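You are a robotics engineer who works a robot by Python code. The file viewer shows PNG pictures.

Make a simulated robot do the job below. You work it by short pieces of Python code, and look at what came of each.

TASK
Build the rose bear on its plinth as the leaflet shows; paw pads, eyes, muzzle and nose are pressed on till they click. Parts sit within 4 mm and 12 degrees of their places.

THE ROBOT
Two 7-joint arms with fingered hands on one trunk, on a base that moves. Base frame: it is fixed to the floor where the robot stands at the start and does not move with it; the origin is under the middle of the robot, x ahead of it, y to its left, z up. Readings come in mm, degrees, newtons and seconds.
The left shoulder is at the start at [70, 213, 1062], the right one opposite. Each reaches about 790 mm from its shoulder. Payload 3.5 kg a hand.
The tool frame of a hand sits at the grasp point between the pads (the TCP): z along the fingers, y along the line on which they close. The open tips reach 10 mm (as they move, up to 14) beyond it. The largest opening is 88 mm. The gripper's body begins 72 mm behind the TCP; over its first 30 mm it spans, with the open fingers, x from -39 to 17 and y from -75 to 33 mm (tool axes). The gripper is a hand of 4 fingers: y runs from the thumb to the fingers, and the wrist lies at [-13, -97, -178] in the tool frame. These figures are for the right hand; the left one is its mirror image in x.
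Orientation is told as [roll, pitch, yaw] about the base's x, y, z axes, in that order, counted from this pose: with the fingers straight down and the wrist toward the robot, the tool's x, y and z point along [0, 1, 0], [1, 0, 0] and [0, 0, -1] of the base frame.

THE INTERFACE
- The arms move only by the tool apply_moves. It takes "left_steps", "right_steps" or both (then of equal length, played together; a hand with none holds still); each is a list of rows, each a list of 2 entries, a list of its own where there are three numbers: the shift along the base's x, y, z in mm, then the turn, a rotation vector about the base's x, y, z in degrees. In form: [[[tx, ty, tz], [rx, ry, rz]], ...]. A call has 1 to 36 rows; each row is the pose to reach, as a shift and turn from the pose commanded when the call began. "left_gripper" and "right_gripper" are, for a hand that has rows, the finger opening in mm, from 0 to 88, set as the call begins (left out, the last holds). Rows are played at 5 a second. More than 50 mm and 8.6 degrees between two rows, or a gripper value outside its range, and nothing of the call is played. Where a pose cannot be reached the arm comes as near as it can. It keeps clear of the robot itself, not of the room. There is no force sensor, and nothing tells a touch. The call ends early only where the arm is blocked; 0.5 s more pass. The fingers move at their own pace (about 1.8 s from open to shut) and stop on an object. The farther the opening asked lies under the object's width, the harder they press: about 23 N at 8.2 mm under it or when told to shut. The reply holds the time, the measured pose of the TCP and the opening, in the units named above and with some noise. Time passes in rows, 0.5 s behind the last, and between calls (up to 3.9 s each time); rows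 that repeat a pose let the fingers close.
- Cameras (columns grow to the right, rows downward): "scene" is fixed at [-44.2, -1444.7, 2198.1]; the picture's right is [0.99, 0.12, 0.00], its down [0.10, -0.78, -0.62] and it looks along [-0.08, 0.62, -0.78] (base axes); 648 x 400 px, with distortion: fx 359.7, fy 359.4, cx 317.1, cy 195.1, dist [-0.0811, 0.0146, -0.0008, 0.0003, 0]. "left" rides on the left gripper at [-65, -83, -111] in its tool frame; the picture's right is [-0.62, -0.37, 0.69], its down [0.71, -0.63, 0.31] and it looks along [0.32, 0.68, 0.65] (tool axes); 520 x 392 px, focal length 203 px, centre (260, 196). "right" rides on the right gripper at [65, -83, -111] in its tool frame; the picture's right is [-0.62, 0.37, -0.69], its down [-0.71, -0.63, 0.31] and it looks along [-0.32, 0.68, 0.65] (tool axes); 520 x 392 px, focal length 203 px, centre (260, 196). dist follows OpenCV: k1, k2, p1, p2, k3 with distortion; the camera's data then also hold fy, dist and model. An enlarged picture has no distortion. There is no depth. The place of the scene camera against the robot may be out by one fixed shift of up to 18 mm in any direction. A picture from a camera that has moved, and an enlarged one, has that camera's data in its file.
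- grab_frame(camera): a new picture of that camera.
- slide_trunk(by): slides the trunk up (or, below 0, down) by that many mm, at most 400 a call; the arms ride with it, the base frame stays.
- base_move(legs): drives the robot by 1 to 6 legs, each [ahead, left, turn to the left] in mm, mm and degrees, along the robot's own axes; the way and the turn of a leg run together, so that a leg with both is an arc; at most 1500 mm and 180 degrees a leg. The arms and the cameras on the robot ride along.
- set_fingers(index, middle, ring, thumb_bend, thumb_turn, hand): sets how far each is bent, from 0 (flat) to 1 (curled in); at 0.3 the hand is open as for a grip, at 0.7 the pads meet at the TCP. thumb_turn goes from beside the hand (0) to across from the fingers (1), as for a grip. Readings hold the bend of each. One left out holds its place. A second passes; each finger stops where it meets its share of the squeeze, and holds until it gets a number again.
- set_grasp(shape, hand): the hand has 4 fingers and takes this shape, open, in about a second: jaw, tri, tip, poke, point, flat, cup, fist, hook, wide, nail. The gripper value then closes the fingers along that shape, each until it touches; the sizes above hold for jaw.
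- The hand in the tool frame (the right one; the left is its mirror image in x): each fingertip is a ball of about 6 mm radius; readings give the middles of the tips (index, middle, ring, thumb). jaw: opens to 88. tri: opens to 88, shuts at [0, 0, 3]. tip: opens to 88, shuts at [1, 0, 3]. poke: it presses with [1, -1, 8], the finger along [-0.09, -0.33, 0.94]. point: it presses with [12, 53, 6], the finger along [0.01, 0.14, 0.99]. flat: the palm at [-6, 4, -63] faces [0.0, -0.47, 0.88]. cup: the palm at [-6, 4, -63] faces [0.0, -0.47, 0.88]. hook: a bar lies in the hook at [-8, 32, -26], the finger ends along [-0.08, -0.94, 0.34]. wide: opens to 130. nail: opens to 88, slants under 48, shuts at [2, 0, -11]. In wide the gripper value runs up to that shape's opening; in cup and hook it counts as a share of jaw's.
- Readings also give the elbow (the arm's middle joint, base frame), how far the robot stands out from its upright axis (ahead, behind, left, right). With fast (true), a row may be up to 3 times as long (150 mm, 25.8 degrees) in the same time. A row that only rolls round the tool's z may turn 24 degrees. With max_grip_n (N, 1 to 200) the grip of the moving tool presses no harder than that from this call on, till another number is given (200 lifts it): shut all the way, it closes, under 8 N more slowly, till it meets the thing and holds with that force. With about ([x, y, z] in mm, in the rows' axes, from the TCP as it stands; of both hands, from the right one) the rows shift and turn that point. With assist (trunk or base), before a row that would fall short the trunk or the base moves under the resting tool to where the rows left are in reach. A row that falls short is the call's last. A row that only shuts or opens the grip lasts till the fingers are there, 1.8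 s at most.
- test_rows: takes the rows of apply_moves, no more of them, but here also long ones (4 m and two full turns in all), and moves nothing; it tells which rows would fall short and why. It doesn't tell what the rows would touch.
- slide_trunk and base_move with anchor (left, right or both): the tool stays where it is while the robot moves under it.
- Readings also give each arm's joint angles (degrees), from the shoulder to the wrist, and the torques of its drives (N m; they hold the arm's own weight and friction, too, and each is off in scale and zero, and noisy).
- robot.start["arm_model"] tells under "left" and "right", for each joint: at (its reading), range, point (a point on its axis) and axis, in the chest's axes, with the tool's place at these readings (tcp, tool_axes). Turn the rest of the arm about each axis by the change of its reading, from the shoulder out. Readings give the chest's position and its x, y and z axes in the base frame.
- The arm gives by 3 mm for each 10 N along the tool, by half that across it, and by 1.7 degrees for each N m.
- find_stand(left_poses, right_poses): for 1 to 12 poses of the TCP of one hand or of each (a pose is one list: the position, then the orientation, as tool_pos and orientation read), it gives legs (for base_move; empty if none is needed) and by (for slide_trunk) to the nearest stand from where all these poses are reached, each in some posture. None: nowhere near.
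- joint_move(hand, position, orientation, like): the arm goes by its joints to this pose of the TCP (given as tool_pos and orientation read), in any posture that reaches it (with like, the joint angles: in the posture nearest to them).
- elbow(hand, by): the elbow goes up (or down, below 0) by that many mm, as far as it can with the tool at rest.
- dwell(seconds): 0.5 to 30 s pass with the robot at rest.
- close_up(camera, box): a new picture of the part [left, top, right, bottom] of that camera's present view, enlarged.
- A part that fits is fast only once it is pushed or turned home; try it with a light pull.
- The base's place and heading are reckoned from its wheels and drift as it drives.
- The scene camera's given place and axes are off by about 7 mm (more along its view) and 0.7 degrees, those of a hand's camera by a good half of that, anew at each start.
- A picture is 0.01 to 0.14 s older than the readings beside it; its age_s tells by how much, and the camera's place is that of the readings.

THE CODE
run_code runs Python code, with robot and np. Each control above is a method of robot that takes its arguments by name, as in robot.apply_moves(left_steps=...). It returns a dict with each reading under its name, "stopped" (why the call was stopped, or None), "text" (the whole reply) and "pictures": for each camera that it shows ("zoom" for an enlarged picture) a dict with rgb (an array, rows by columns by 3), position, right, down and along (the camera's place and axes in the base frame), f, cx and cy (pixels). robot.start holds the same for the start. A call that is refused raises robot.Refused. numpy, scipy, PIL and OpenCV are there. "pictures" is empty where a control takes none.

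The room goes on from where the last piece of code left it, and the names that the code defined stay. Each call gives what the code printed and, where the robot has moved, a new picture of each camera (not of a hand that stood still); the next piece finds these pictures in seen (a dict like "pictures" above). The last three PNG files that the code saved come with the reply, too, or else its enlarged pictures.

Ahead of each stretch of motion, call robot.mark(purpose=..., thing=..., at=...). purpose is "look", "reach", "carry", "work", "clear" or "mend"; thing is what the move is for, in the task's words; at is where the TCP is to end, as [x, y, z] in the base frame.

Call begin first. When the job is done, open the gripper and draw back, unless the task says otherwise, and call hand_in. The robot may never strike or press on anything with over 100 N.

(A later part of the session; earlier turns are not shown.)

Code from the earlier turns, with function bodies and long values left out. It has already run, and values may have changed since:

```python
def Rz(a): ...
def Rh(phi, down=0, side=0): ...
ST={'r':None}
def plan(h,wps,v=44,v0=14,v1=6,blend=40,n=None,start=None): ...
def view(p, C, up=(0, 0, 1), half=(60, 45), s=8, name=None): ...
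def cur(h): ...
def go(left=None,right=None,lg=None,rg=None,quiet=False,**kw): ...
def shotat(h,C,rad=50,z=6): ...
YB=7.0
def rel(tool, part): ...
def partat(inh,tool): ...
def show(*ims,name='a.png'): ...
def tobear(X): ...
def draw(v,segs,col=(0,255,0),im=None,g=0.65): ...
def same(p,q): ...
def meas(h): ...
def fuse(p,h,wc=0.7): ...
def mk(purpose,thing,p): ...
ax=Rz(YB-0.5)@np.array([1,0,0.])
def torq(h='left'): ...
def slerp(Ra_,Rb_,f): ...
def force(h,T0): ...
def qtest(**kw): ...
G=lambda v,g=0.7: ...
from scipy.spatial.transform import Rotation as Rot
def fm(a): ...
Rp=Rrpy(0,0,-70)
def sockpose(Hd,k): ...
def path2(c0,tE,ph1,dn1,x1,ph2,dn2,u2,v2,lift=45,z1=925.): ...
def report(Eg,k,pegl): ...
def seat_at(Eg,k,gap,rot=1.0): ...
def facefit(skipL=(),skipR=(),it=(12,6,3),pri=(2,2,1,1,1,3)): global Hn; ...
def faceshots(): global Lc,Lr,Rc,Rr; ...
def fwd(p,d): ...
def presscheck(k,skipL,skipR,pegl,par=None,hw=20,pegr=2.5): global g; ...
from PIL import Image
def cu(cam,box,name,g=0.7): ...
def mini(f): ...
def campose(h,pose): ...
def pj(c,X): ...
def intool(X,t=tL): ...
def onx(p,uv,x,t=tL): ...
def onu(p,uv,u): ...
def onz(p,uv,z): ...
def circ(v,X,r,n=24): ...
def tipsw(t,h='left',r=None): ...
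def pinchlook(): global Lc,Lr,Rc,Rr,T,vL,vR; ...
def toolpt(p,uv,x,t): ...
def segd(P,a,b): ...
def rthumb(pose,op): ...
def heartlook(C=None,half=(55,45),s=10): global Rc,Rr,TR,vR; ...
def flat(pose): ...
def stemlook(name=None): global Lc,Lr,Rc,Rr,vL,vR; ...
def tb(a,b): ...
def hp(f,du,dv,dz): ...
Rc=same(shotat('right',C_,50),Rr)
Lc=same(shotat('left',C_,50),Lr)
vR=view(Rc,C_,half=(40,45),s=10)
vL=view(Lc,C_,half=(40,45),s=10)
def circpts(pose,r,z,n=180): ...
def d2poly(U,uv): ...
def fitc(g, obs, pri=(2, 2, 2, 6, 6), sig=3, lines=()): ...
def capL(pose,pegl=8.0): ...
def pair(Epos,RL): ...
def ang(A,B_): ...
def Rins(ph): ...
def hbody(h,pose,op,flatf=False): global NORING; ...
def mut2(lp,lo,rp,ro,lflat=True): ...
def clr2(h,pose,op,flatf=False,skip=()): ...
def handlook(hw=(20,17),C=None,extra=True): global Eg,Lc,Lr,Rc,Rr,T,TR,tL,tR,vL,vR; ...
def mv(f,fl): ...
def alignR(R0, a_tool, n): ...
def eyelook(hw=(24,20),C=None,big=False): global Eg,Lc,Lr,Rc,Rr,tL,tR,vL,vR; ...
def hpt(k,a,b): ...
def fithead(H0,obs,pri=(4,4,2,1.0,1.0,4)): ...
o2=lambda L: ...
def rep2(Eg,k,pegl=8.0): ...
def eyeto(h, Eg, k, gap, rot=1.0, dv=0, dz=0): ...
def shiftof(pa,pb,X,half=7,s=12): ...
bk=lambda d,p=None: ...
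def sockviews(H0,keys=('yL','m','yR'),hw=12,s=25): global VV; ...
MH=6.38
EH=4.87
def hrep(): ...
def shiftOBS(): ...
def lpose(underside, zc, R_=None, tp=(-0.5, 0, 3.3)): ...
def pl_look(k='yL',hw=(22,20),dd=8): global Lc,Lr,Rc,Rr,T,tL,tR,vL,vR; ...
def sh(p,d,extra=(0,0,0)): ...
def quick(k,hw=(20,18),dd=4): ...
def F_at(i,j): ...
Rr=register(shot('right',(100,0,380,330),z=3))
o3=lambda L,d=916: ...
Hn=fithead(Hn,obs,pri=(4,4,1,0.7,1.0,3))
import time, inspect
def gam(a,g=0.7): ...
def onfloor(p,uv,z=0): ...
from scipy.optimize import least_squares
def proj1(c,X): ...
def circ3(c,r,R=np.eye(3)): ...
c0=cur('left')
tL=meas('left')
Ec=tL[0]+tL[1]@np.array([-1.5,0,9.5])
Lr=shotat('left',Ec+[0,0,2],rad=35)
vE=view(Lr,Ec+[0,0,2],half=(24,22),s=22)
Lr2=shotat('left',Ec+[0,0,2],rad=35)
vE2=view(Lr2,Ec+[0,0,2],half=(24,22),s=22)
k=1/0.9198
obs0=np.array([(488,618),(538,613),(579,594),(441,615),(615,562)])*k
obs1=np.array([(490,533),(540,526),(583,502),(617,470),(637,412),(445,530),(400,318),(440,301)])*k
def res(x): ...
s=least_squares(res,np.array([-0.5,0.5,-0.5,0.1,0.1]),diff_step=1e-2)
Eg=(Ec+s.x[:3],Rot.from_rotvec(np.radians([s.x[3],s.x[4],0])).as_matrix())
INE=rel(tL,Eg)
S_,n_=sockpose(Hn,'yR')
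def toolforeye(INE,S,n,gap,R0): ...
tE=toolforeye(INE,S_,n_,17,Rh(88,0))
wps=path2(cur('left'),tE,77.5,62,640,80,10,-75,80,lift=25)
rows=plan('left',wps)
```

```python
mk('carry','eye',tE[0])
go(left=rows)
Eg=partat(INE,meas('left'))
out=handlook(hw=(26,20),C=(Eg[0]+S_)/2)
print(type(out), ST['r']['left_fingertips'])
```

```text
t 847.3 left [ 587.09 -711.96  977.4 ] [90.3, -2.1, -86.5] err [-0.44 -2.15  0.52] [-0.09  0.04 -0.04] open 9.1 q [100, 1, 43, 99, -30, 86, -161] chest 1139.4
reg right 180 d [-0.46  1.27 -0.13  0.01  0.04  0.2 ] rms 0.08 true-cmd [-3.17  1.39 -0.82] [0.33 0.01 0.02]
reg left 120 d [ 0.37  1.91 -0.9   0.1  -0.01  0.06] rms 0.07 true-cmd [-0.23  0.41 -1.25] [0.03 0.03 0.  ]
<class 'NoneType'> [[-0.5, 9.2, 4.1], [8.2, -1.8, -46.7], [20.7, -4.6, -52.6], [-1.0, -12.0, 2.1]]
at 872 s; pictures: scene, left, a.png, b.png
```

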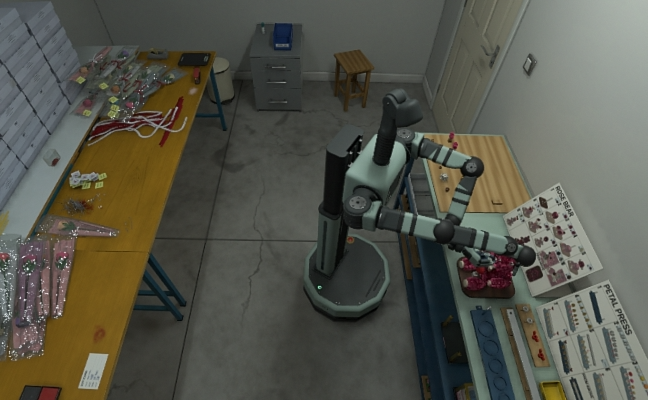

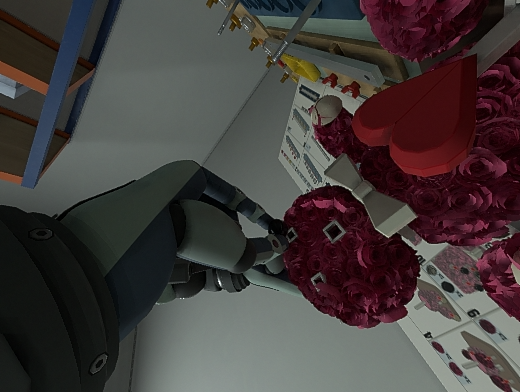

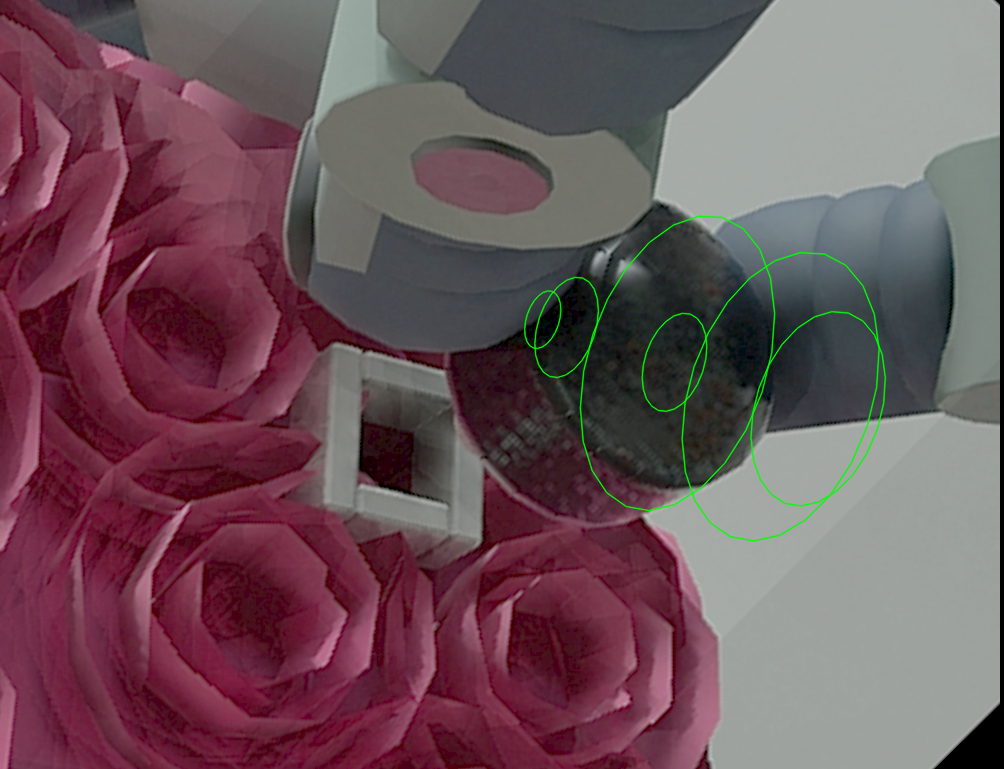

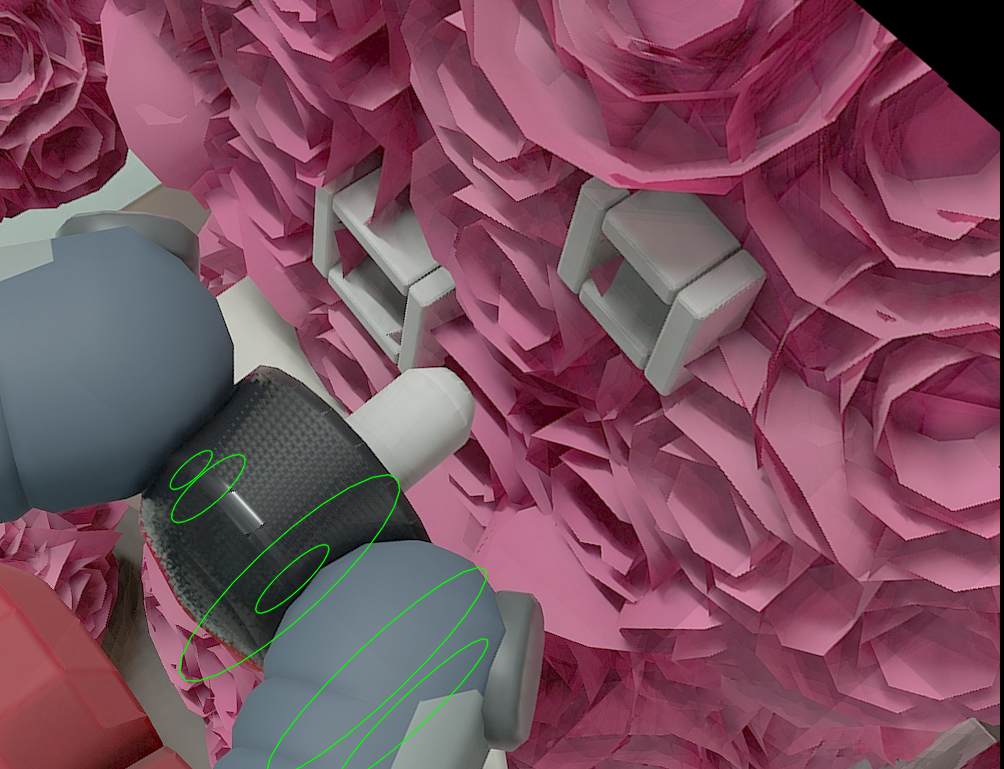

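```python
INL=INE
def sockL(Hd,k):
    h=EH if k[0]=='y' else MH; hi=2.87 if k[0]=='y' else 4.4
    S,n=sockpose(Hd,k); ey=Hd[1][:,1]; ez=Hd[1][:,2]; out=[]
    for w in (h,hi):
        c=[S+a*w*ey+b*w*ez for a,b in((1,1),(1,-1),(-1,-1),(-1,1))]
        out+=[(c[i],c[(i+1)%4]) for i in range(4)]
    return out
def two(Eg,k,hw=(22,17),s=21,C=None,name='a.png',extra=()):
    global vL,vR
    S,n=sockpose(Hn,k); C=(Eg[0]+S)/2+n*2 if C is None else C
    vL=view(Lc,C,half=hw,s=s); vR=view(Rc,C,half=hw,s=s)
    seg=capL(Eg)+sockL(Hn,k)+list(extra)
    top=np.hstack([G(vL),G(vR)]); bot=np.hstack([draw(vL,seg),draw(vR,seg)])
    Image.fromarray(np.vstack([top,bot])).save(name); print('panel',vL['rgb'].shape)
Eg=partat(INE,tL)
two(Eg,'yR')
```

```text
panel (714, 924, 3)
at 872 s; pictures: a.png
```

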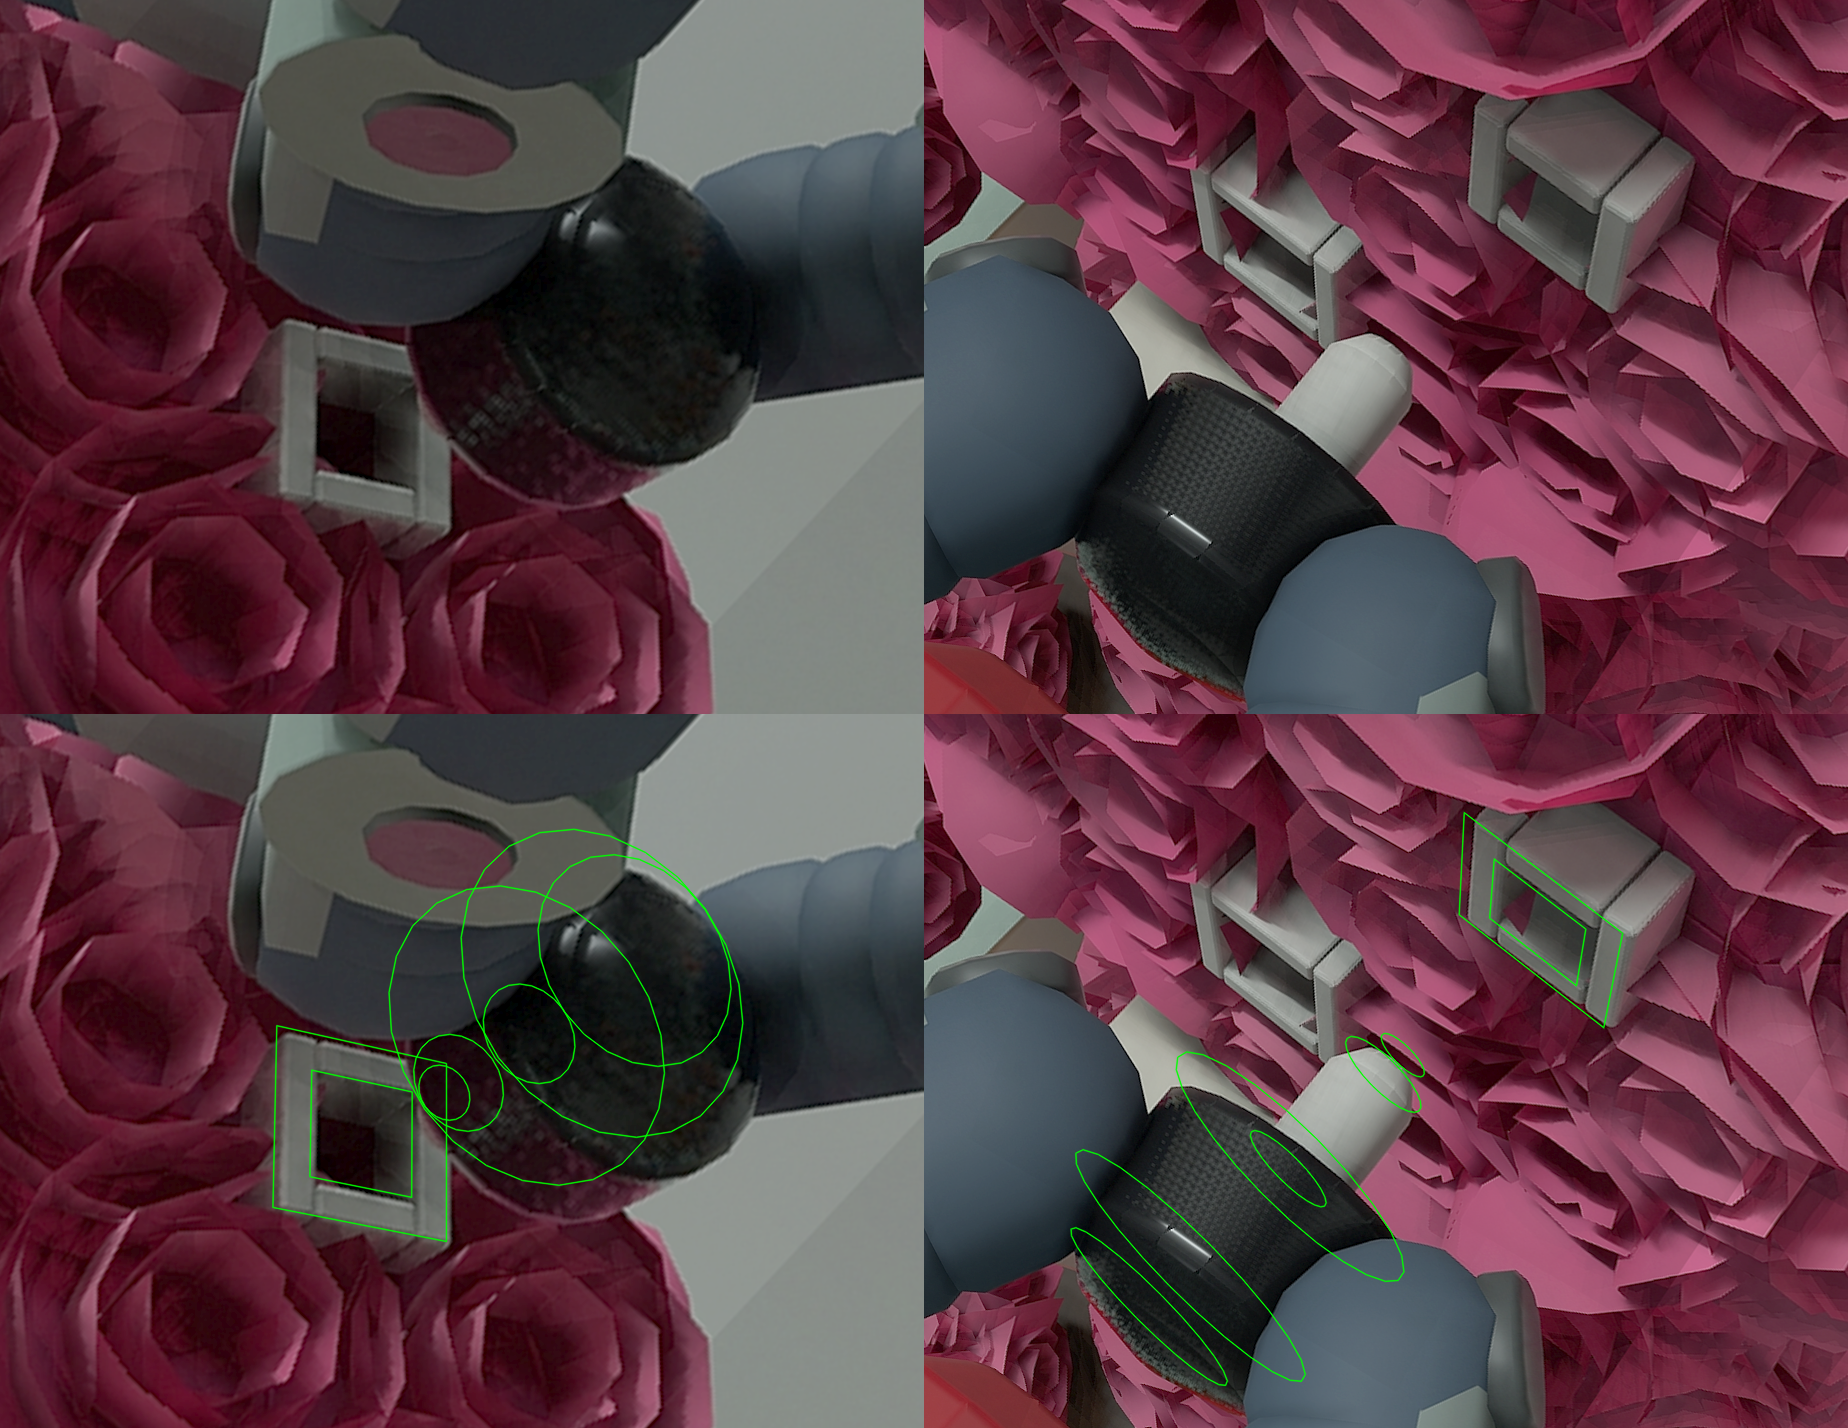

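```python
def rayof(c,uv):
    d=c['along']+c['right']*(uv[0]-c['cx'])/c['f']+c['down']*(uv[1]-c['cy'])/c['f']; return d/np.linalg.norm(d)
def fitcap(g,circs,sils,pri=(2,2,2,8,8),sig=0.12,verbose=True):
    # circs: (view, z, r, pts); sils: (view, r, pts) silhouettes of a coaxial cylinder
    def pose(x):
        R=g[1]@Rot.from_rotvec(np.radians([x[3],x[4],0])).as_matrix(); return g[0]+x[:3],R
    def res(x):
        c,R=pose(x); out=[]
        for v,z,r,pts in circs:
            P=circ3(c+R[:,2]*z,r,R)-v['position']
            for o in pts:
                d=rayof(v,o); out.append(np.min(np.linalg.norm(np.cross(P,d),axis=1))/sig)
        for v,r,pts in sils:
            for o in pts:
                d=rayof(v,o); m=np.cross(d,R[:,2]); m/=np.linalg.norm(m); out.append((abs((v['position']-c)@m)-r)/sig)
        return np.r_[out,x/np.array(pri)]
    best=None
    for x0 in ([0.1,0.1,0.1,0.5,0.5],[-1,0.1,-1,2,-2],[1,-1,-1,-2,2]):
        s=least_squares(res,np.array(x0,float),diff_step=None,x_scale=[1,1,1,4,4],loss='soft_l1')
        if best is None or s.cost<best.cost: best=s
    if verbose: print('x',np.round(best.x,2),'res',np.round(best.fun[:-5],1))
    return pose(best.x)
th=np.linspace(0,2*np.pi,1500)
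o_=lambda pts,dx=924:[(a-dx,b) for a,b in pts]
circs=[(vL,0,7.36,[(410,345),(415,385),(432,428),(470,472),(520,498),(580,508),(630,493)]),
       (vL,6.6,7.36,[(505,320),(530,375),(570,420),(620,452),(680,461),(725,440),(755,385),(745,270),(710,205),(660,168)]),
       (vR,0,7.36,o_([(1172,377),(1200,374),(1260,402),(1310,438),(1360,480),(1392,520)])),
       (vR,-8.0,1.5,o_([(1372,335),(1395,348),(1409,372)]))]
sils=[(vR,2.45,o_([(1280,411),(1305,380),(1332,346),(1358,472),(1385,438),(1408,408)])),(vR,7.36,o_([(1155,392),(1120,450),(1090,498)]))]
Eg=fitcap(Eg,circs,sils)
INE=INL=rel(tL,Eg); print(INE[0],INE[1][:,2]); rep2(Eg,'yR')
two(Eg,'yR',C=vL['position']+vL['along']*vL['f']/21)
```

```text
x [-0.39 -0.33 -1.86  6.03  2.54] res [ 0.3  2.3  3.6  3.   0.6  0.1  2.   0.2  0.1  0.7  0.9  0.4  0.3  0.7  2.2  3.9  2.   0.2  0.8  0.3  0.2  0.4  0.5  0.5  0.3  1.2 -0.6 -0.5 -0.2 -0.6 -0.5
 -0.7  1.3 -2.9 -6.1]
[-4.49 -1.08  9.07] [ 0.01  0.06 -1.  ]
underside [-17.64   0.1   -3.1 ] peg tip [-9.69  1.01 -3.18] tilt (v,z) deg [ 6.5 -0.5]
panel (714, 924, 3)
at 872 s; pictures: a.png
```

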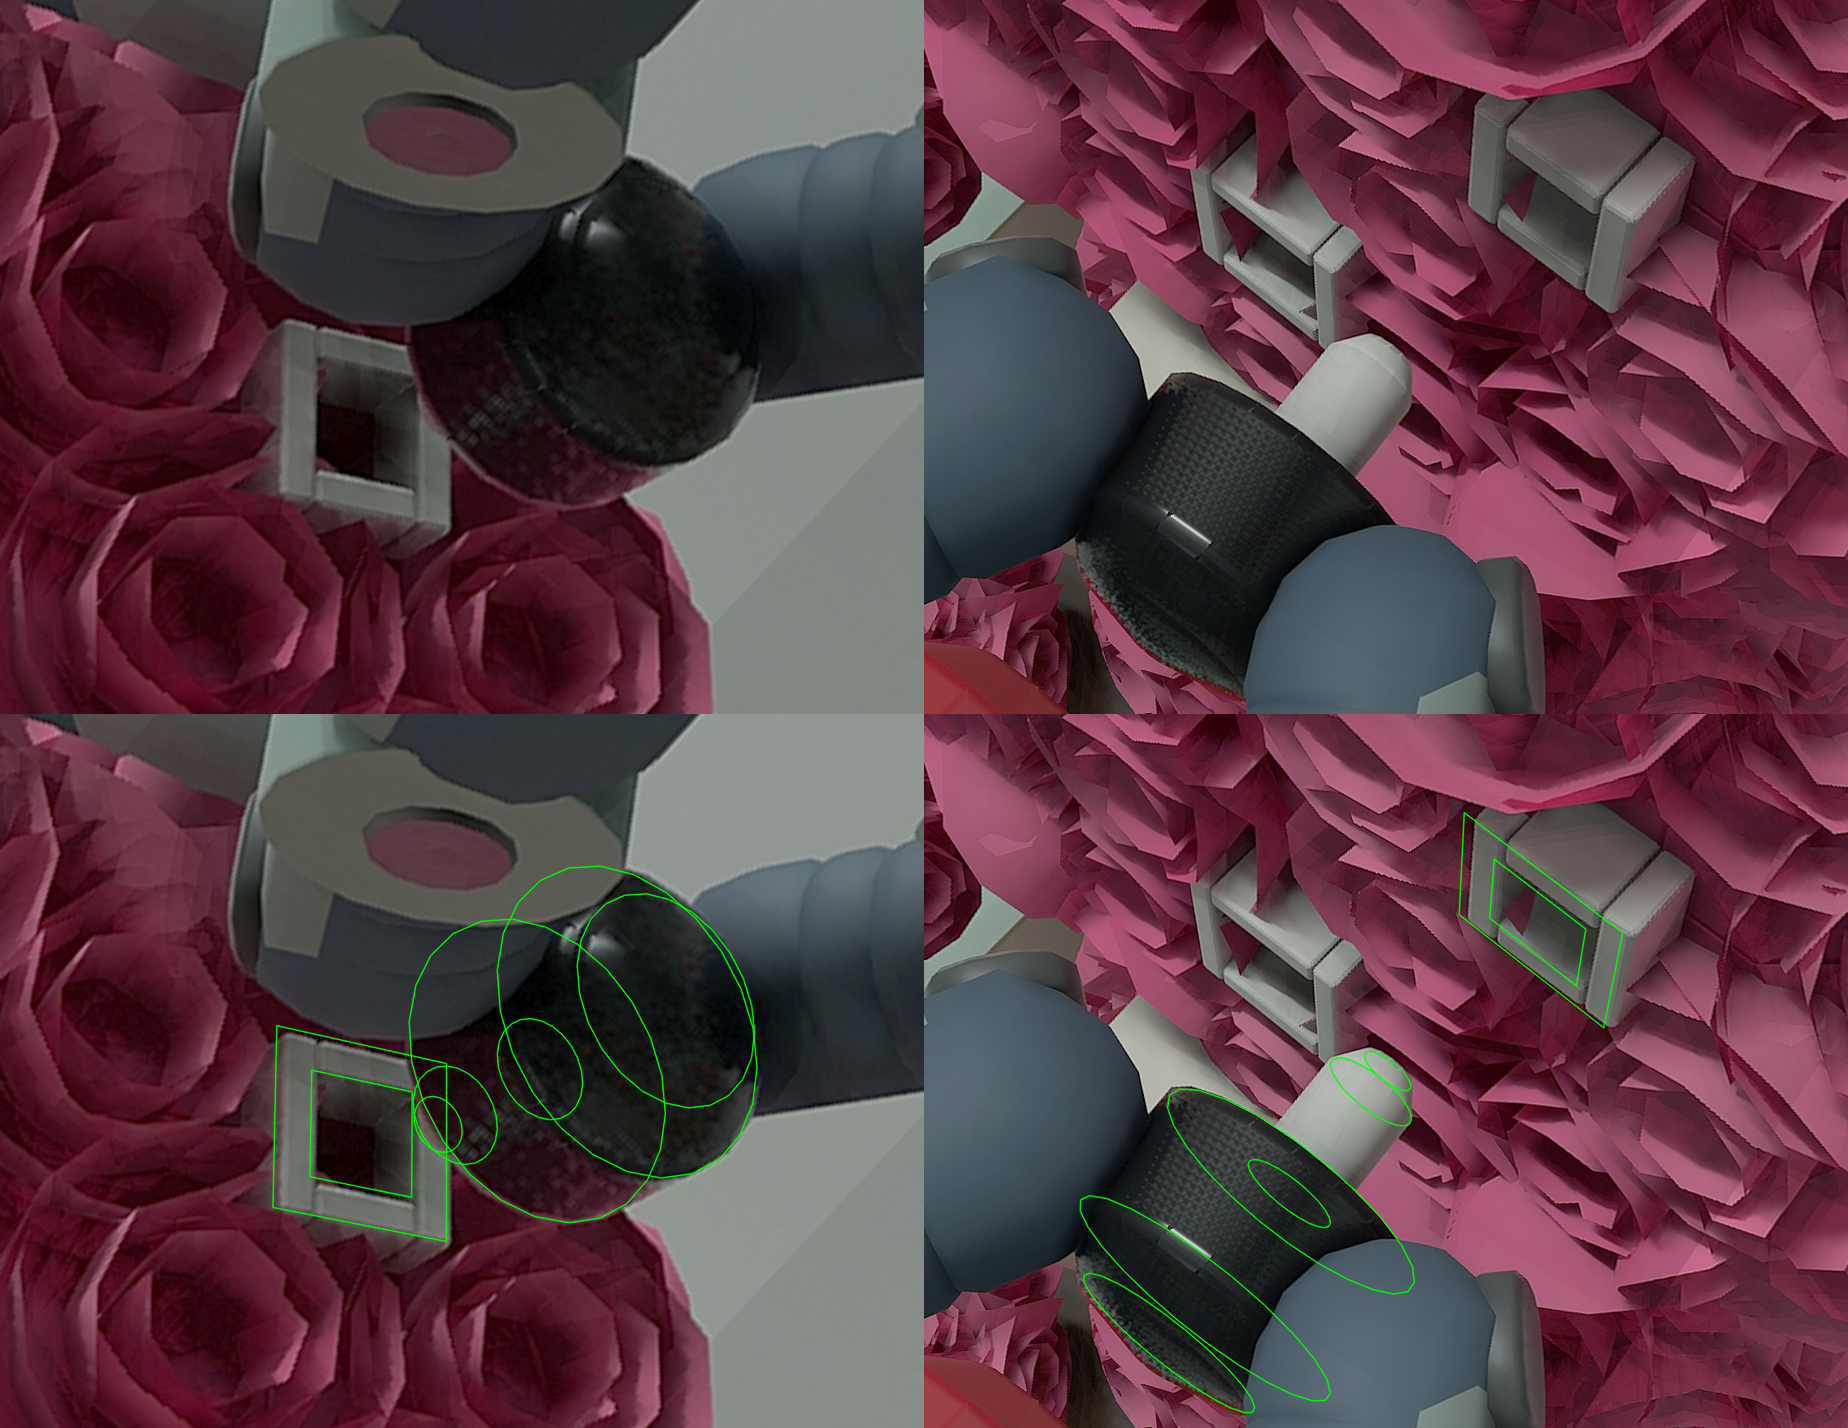

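```python
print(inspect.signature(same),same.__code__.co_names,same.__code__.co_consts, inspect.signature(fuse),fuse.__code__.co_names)
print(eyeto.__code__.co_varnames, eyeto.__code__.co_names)
# socket shift from the picture offsets
S0,n_=sockpose(Hn,'yR')
def shift3(X,obs):
    A=[];b=[]
    for v,d in obs:
        z=(X-v['position'])@v['along']
        A+=[v['right'],v['down']]; b+=[d[0]*z/v['f'],d[1]*z/v['f']]
    A=np.array(A); return np.linalg.solve(A.T@A+0.02*np.eye(3),A.T@np.array(b))
dS=shift3(S0,[(vL,(5,6)),(vR,(8,3))]); print(dS@Rz(YB))
Hn=(Hn[0]+dS,Hn[1]); S_,n_=sockpose(Hn,'yR')
rep2(Eg,'yR')
t1=eyeto('left',Eg,'yR',10.0)
print(tobear(cur('left')[0]),tobear(t1[0]),np.round(Rot.from_matrix(t1[1]@cur('left')[1].T).as_rotvec(degrees=True),1))
print(tobear(tL[0]),tobear(meas('left')[0]))
print(clr2('left',t1,10))
```

```text
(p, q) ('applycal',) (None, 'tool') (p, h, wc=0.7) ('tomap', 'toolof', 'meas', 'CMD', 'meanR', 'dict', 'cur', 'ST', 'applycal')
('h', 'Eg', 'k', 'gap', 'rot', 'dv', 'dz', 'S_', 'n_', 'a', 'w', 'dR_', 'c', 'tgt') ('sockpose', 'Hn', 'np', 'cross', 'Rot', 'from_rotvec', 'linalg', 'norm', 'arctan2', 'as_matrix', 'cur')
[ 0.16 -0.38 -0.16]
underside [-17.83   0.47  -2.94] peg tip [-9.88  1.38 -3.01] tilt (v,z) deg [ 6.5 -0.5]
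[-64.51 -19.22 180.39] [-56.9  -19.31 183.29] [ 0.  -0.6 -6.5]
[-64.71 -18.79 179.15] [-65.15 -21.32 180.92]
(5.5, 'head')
at 872 s; pictures: none, as the robot has not moved
```

```python
mk('carry','eye',t1[0]+ax*6)
t1=(t1[0]+[0,0,0.4],t1[1])
m0=meas('left')[0]; c0=cur('left'); wantm=m0+(t1[0]-c0[0])
mid=(c0[0]+(t1[0]-c0[0])*0.5+[0,0,1],slerp(c0[1],t1[1],0.6))
go(left=[mid,t1],max_grip_n=4)
print('residual',(wantm-meas('left')[0])@Rz(YB))
Lreg=Lr
def quick2(C,rad=17):
    global Lc,Rc,tLq
    Rc=same(shotat('right',C,rad=rad),Rr)
    Lc=shotat('left',C,rad=rad)
    tLq=Lc['tool']
quick2(S_+n_*8)
print(ST['r']['left_fingertips'])
Eg=partat(INE,tLq)
two(Eg,'yR',hw=(18,15),s=25)
```

```text
t 874.1 left [ 594.38 -711.03  979.6 ] [90.8, -2.1, -92.9] err [-0.73 -1.83 -0.58] [-0.12  0.12  0.11] open 6.2 q [106, 0, 35, 102, -30, 80, -153] chest 1141.6
residual [ 0.27 -0.34  1.1 ]
[[-0.5, 9.2, 4.1], [8.0, -3.3, -45.0], [20.8, -4.9, -51.7], [0.3, -12.3, 1.3]]
panel (750, 900, 3)
at 877 s; pictures: scene, left, a.png
```

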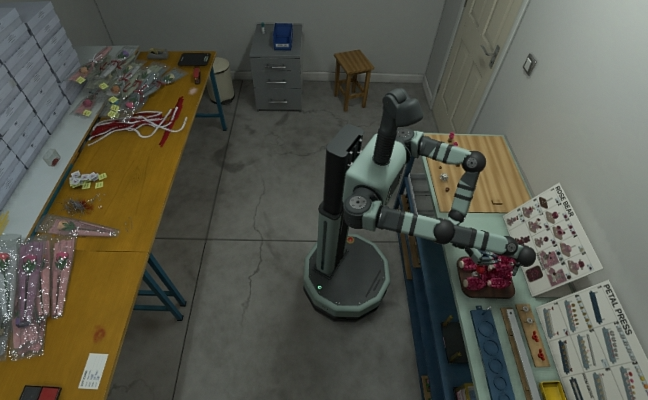

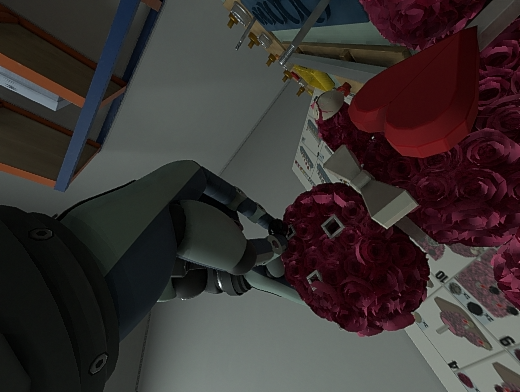

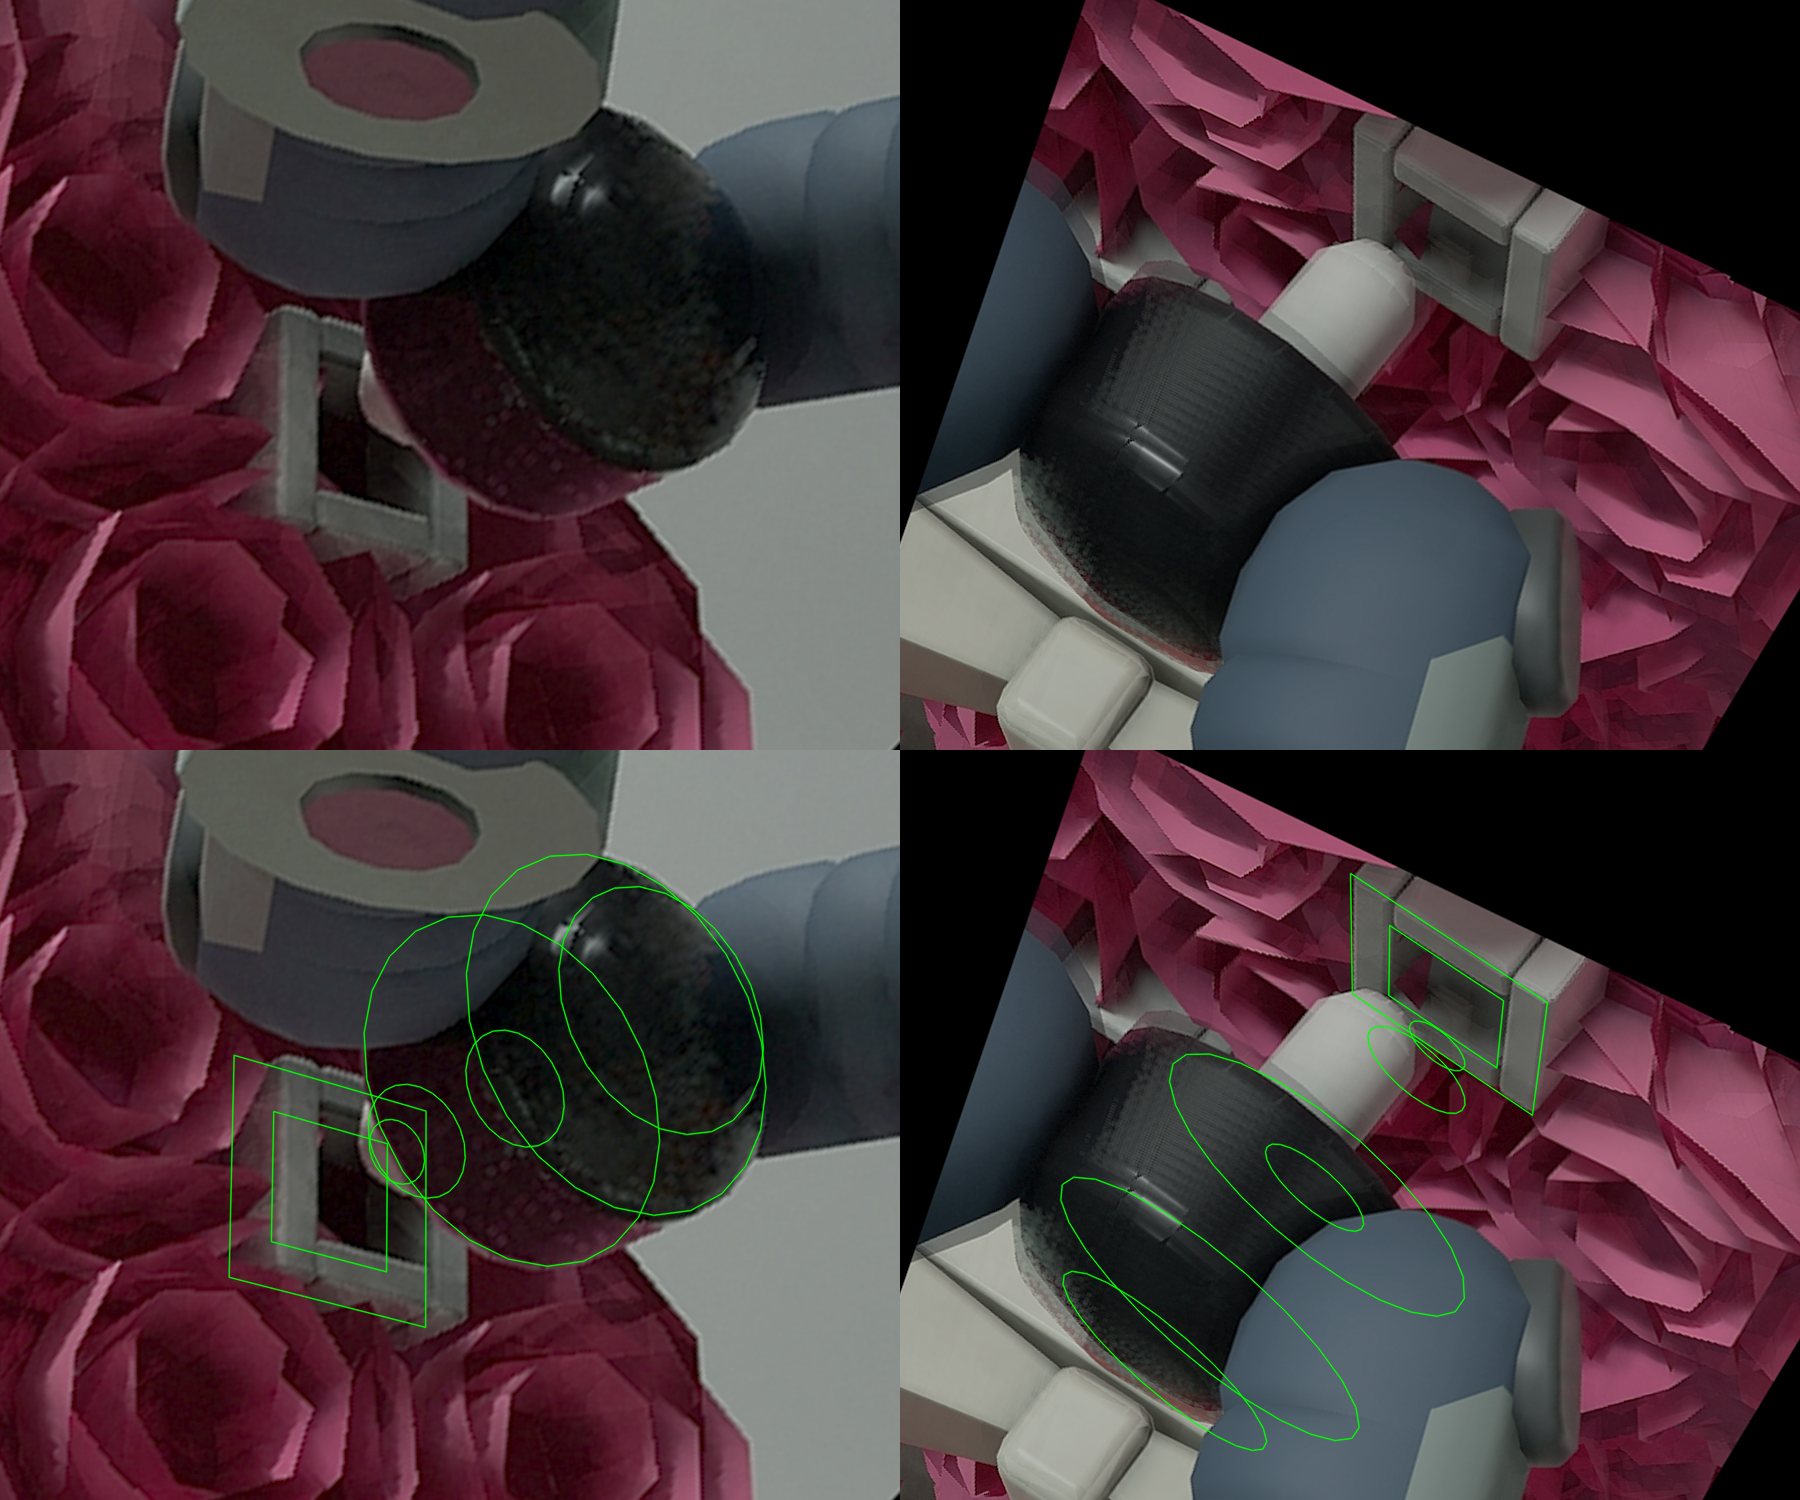

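```python
d=shift3(S_,[(vL,(-44,-2)),(vR,(-50,-30))]); print(d@Rz(YB))
Lc['position']=Lc['position']+d; tLq=(tLq[0]+d,tLq[1])
Eg=partat(INE,tLq); rep2(Eg,'yR')
two(Eg,'yR',hw=(18,15),s=25)
```

```text
[ 0.15  2.44 -0.47]
underside [-10.63   0.91   0.87] peg tip [-2.63  0.92  0.85] tilt (v,z) deg [ 0.1 -0.1]
panel (750, 900, 3)
at 877 s; pictures: a.png
```

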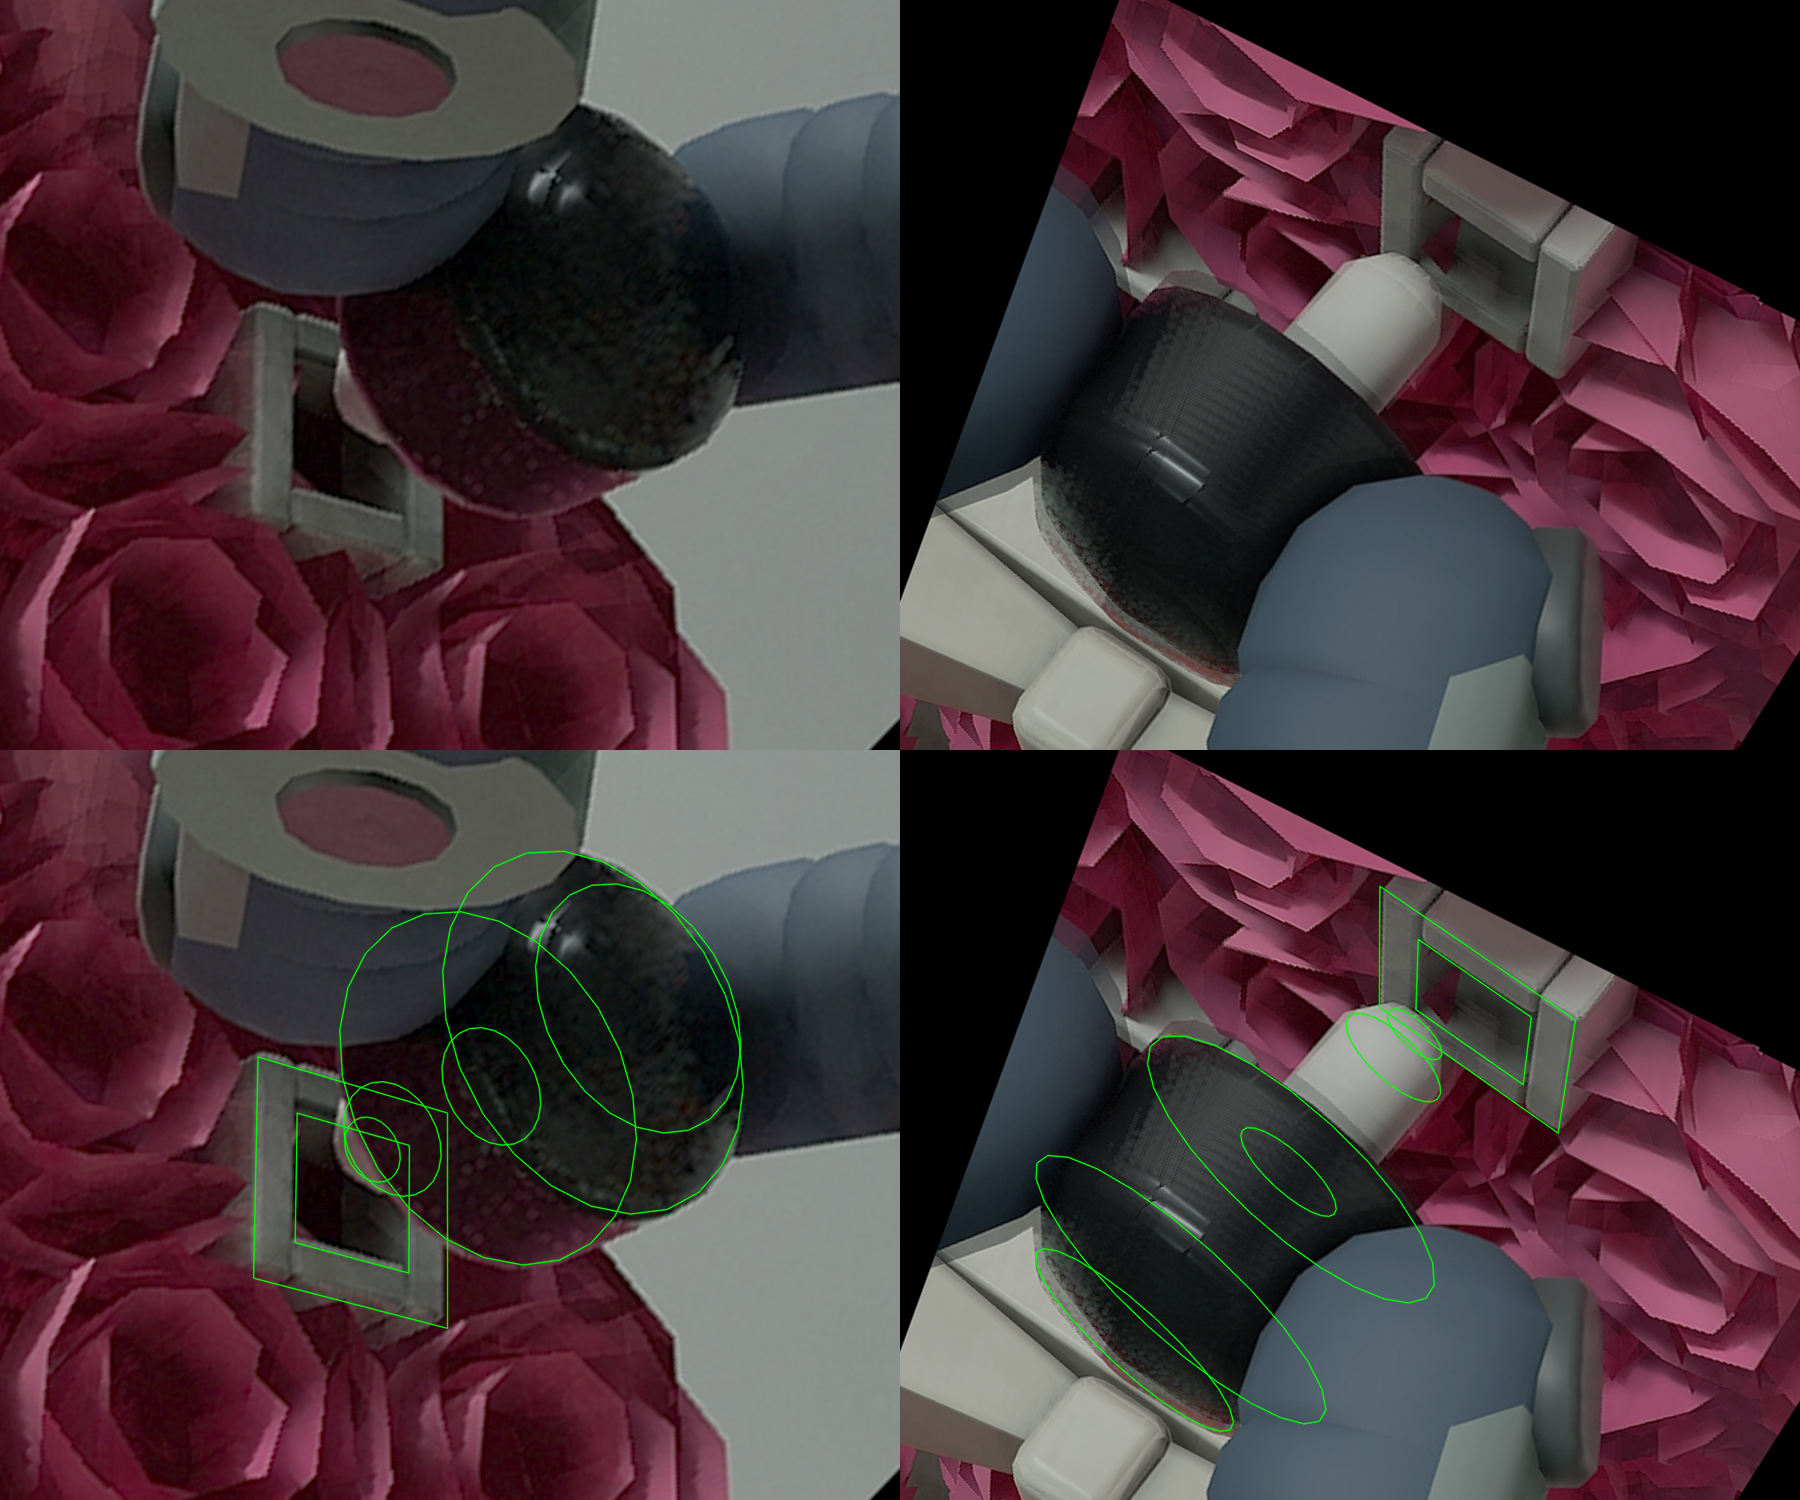

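```python
c0=cur('left'); m0=meas('left')[0]; T0L=torq('left')
lat=Rz(YB)@np.array([0,-0.9,-0.55])
rows=[(c0[0]+lat-n_*a,c0[1]) for a in (1.2,3.5,5.5,7.2)]
mk('work','eye',rows[-1][0])
go(left=rows)
print('moved',(meas('left')[0]-m0)@Rz(YB),'force',force('left',T0L),ST['r']['left_fingertips'])
quick2(S_+n_*6)
Lc['position']=Lc['position']+d; tLq=(tLq[0]+d,tLq[1])
Eg=partat(INE,tLq); rep2(Eg,'yR')
two(Eg,'yR',hw=(18,15),s=25)
```

```text
t 878.8 left [ 602.58 -710.49  979.5 ] [90.8, -2.1, -92.9] err [ 0.18 -0.46 -0.17] [-0.12  0.12  0.11] open 8.0 q [106, 1, 35, 101, -30, 79, -153] chest 1140.5
moved [ 8.21 -0.23 -0.1 ] force [-0.4  2.1  2.4] [[-0.5, 9.2, 4.1], [8.0, -3.3, -45.0], [20.8, -4.9, -51.7], [-1.0, -12.8, 2.1]]
underside [-3.12  1.17  0.81] peg tip [4.88 1.18 0.79] tilt (v,z) deg [ 0.1 -0.2]
panel (750, 900, 3)
at 882 s; pictures: scene, left, a.png
```

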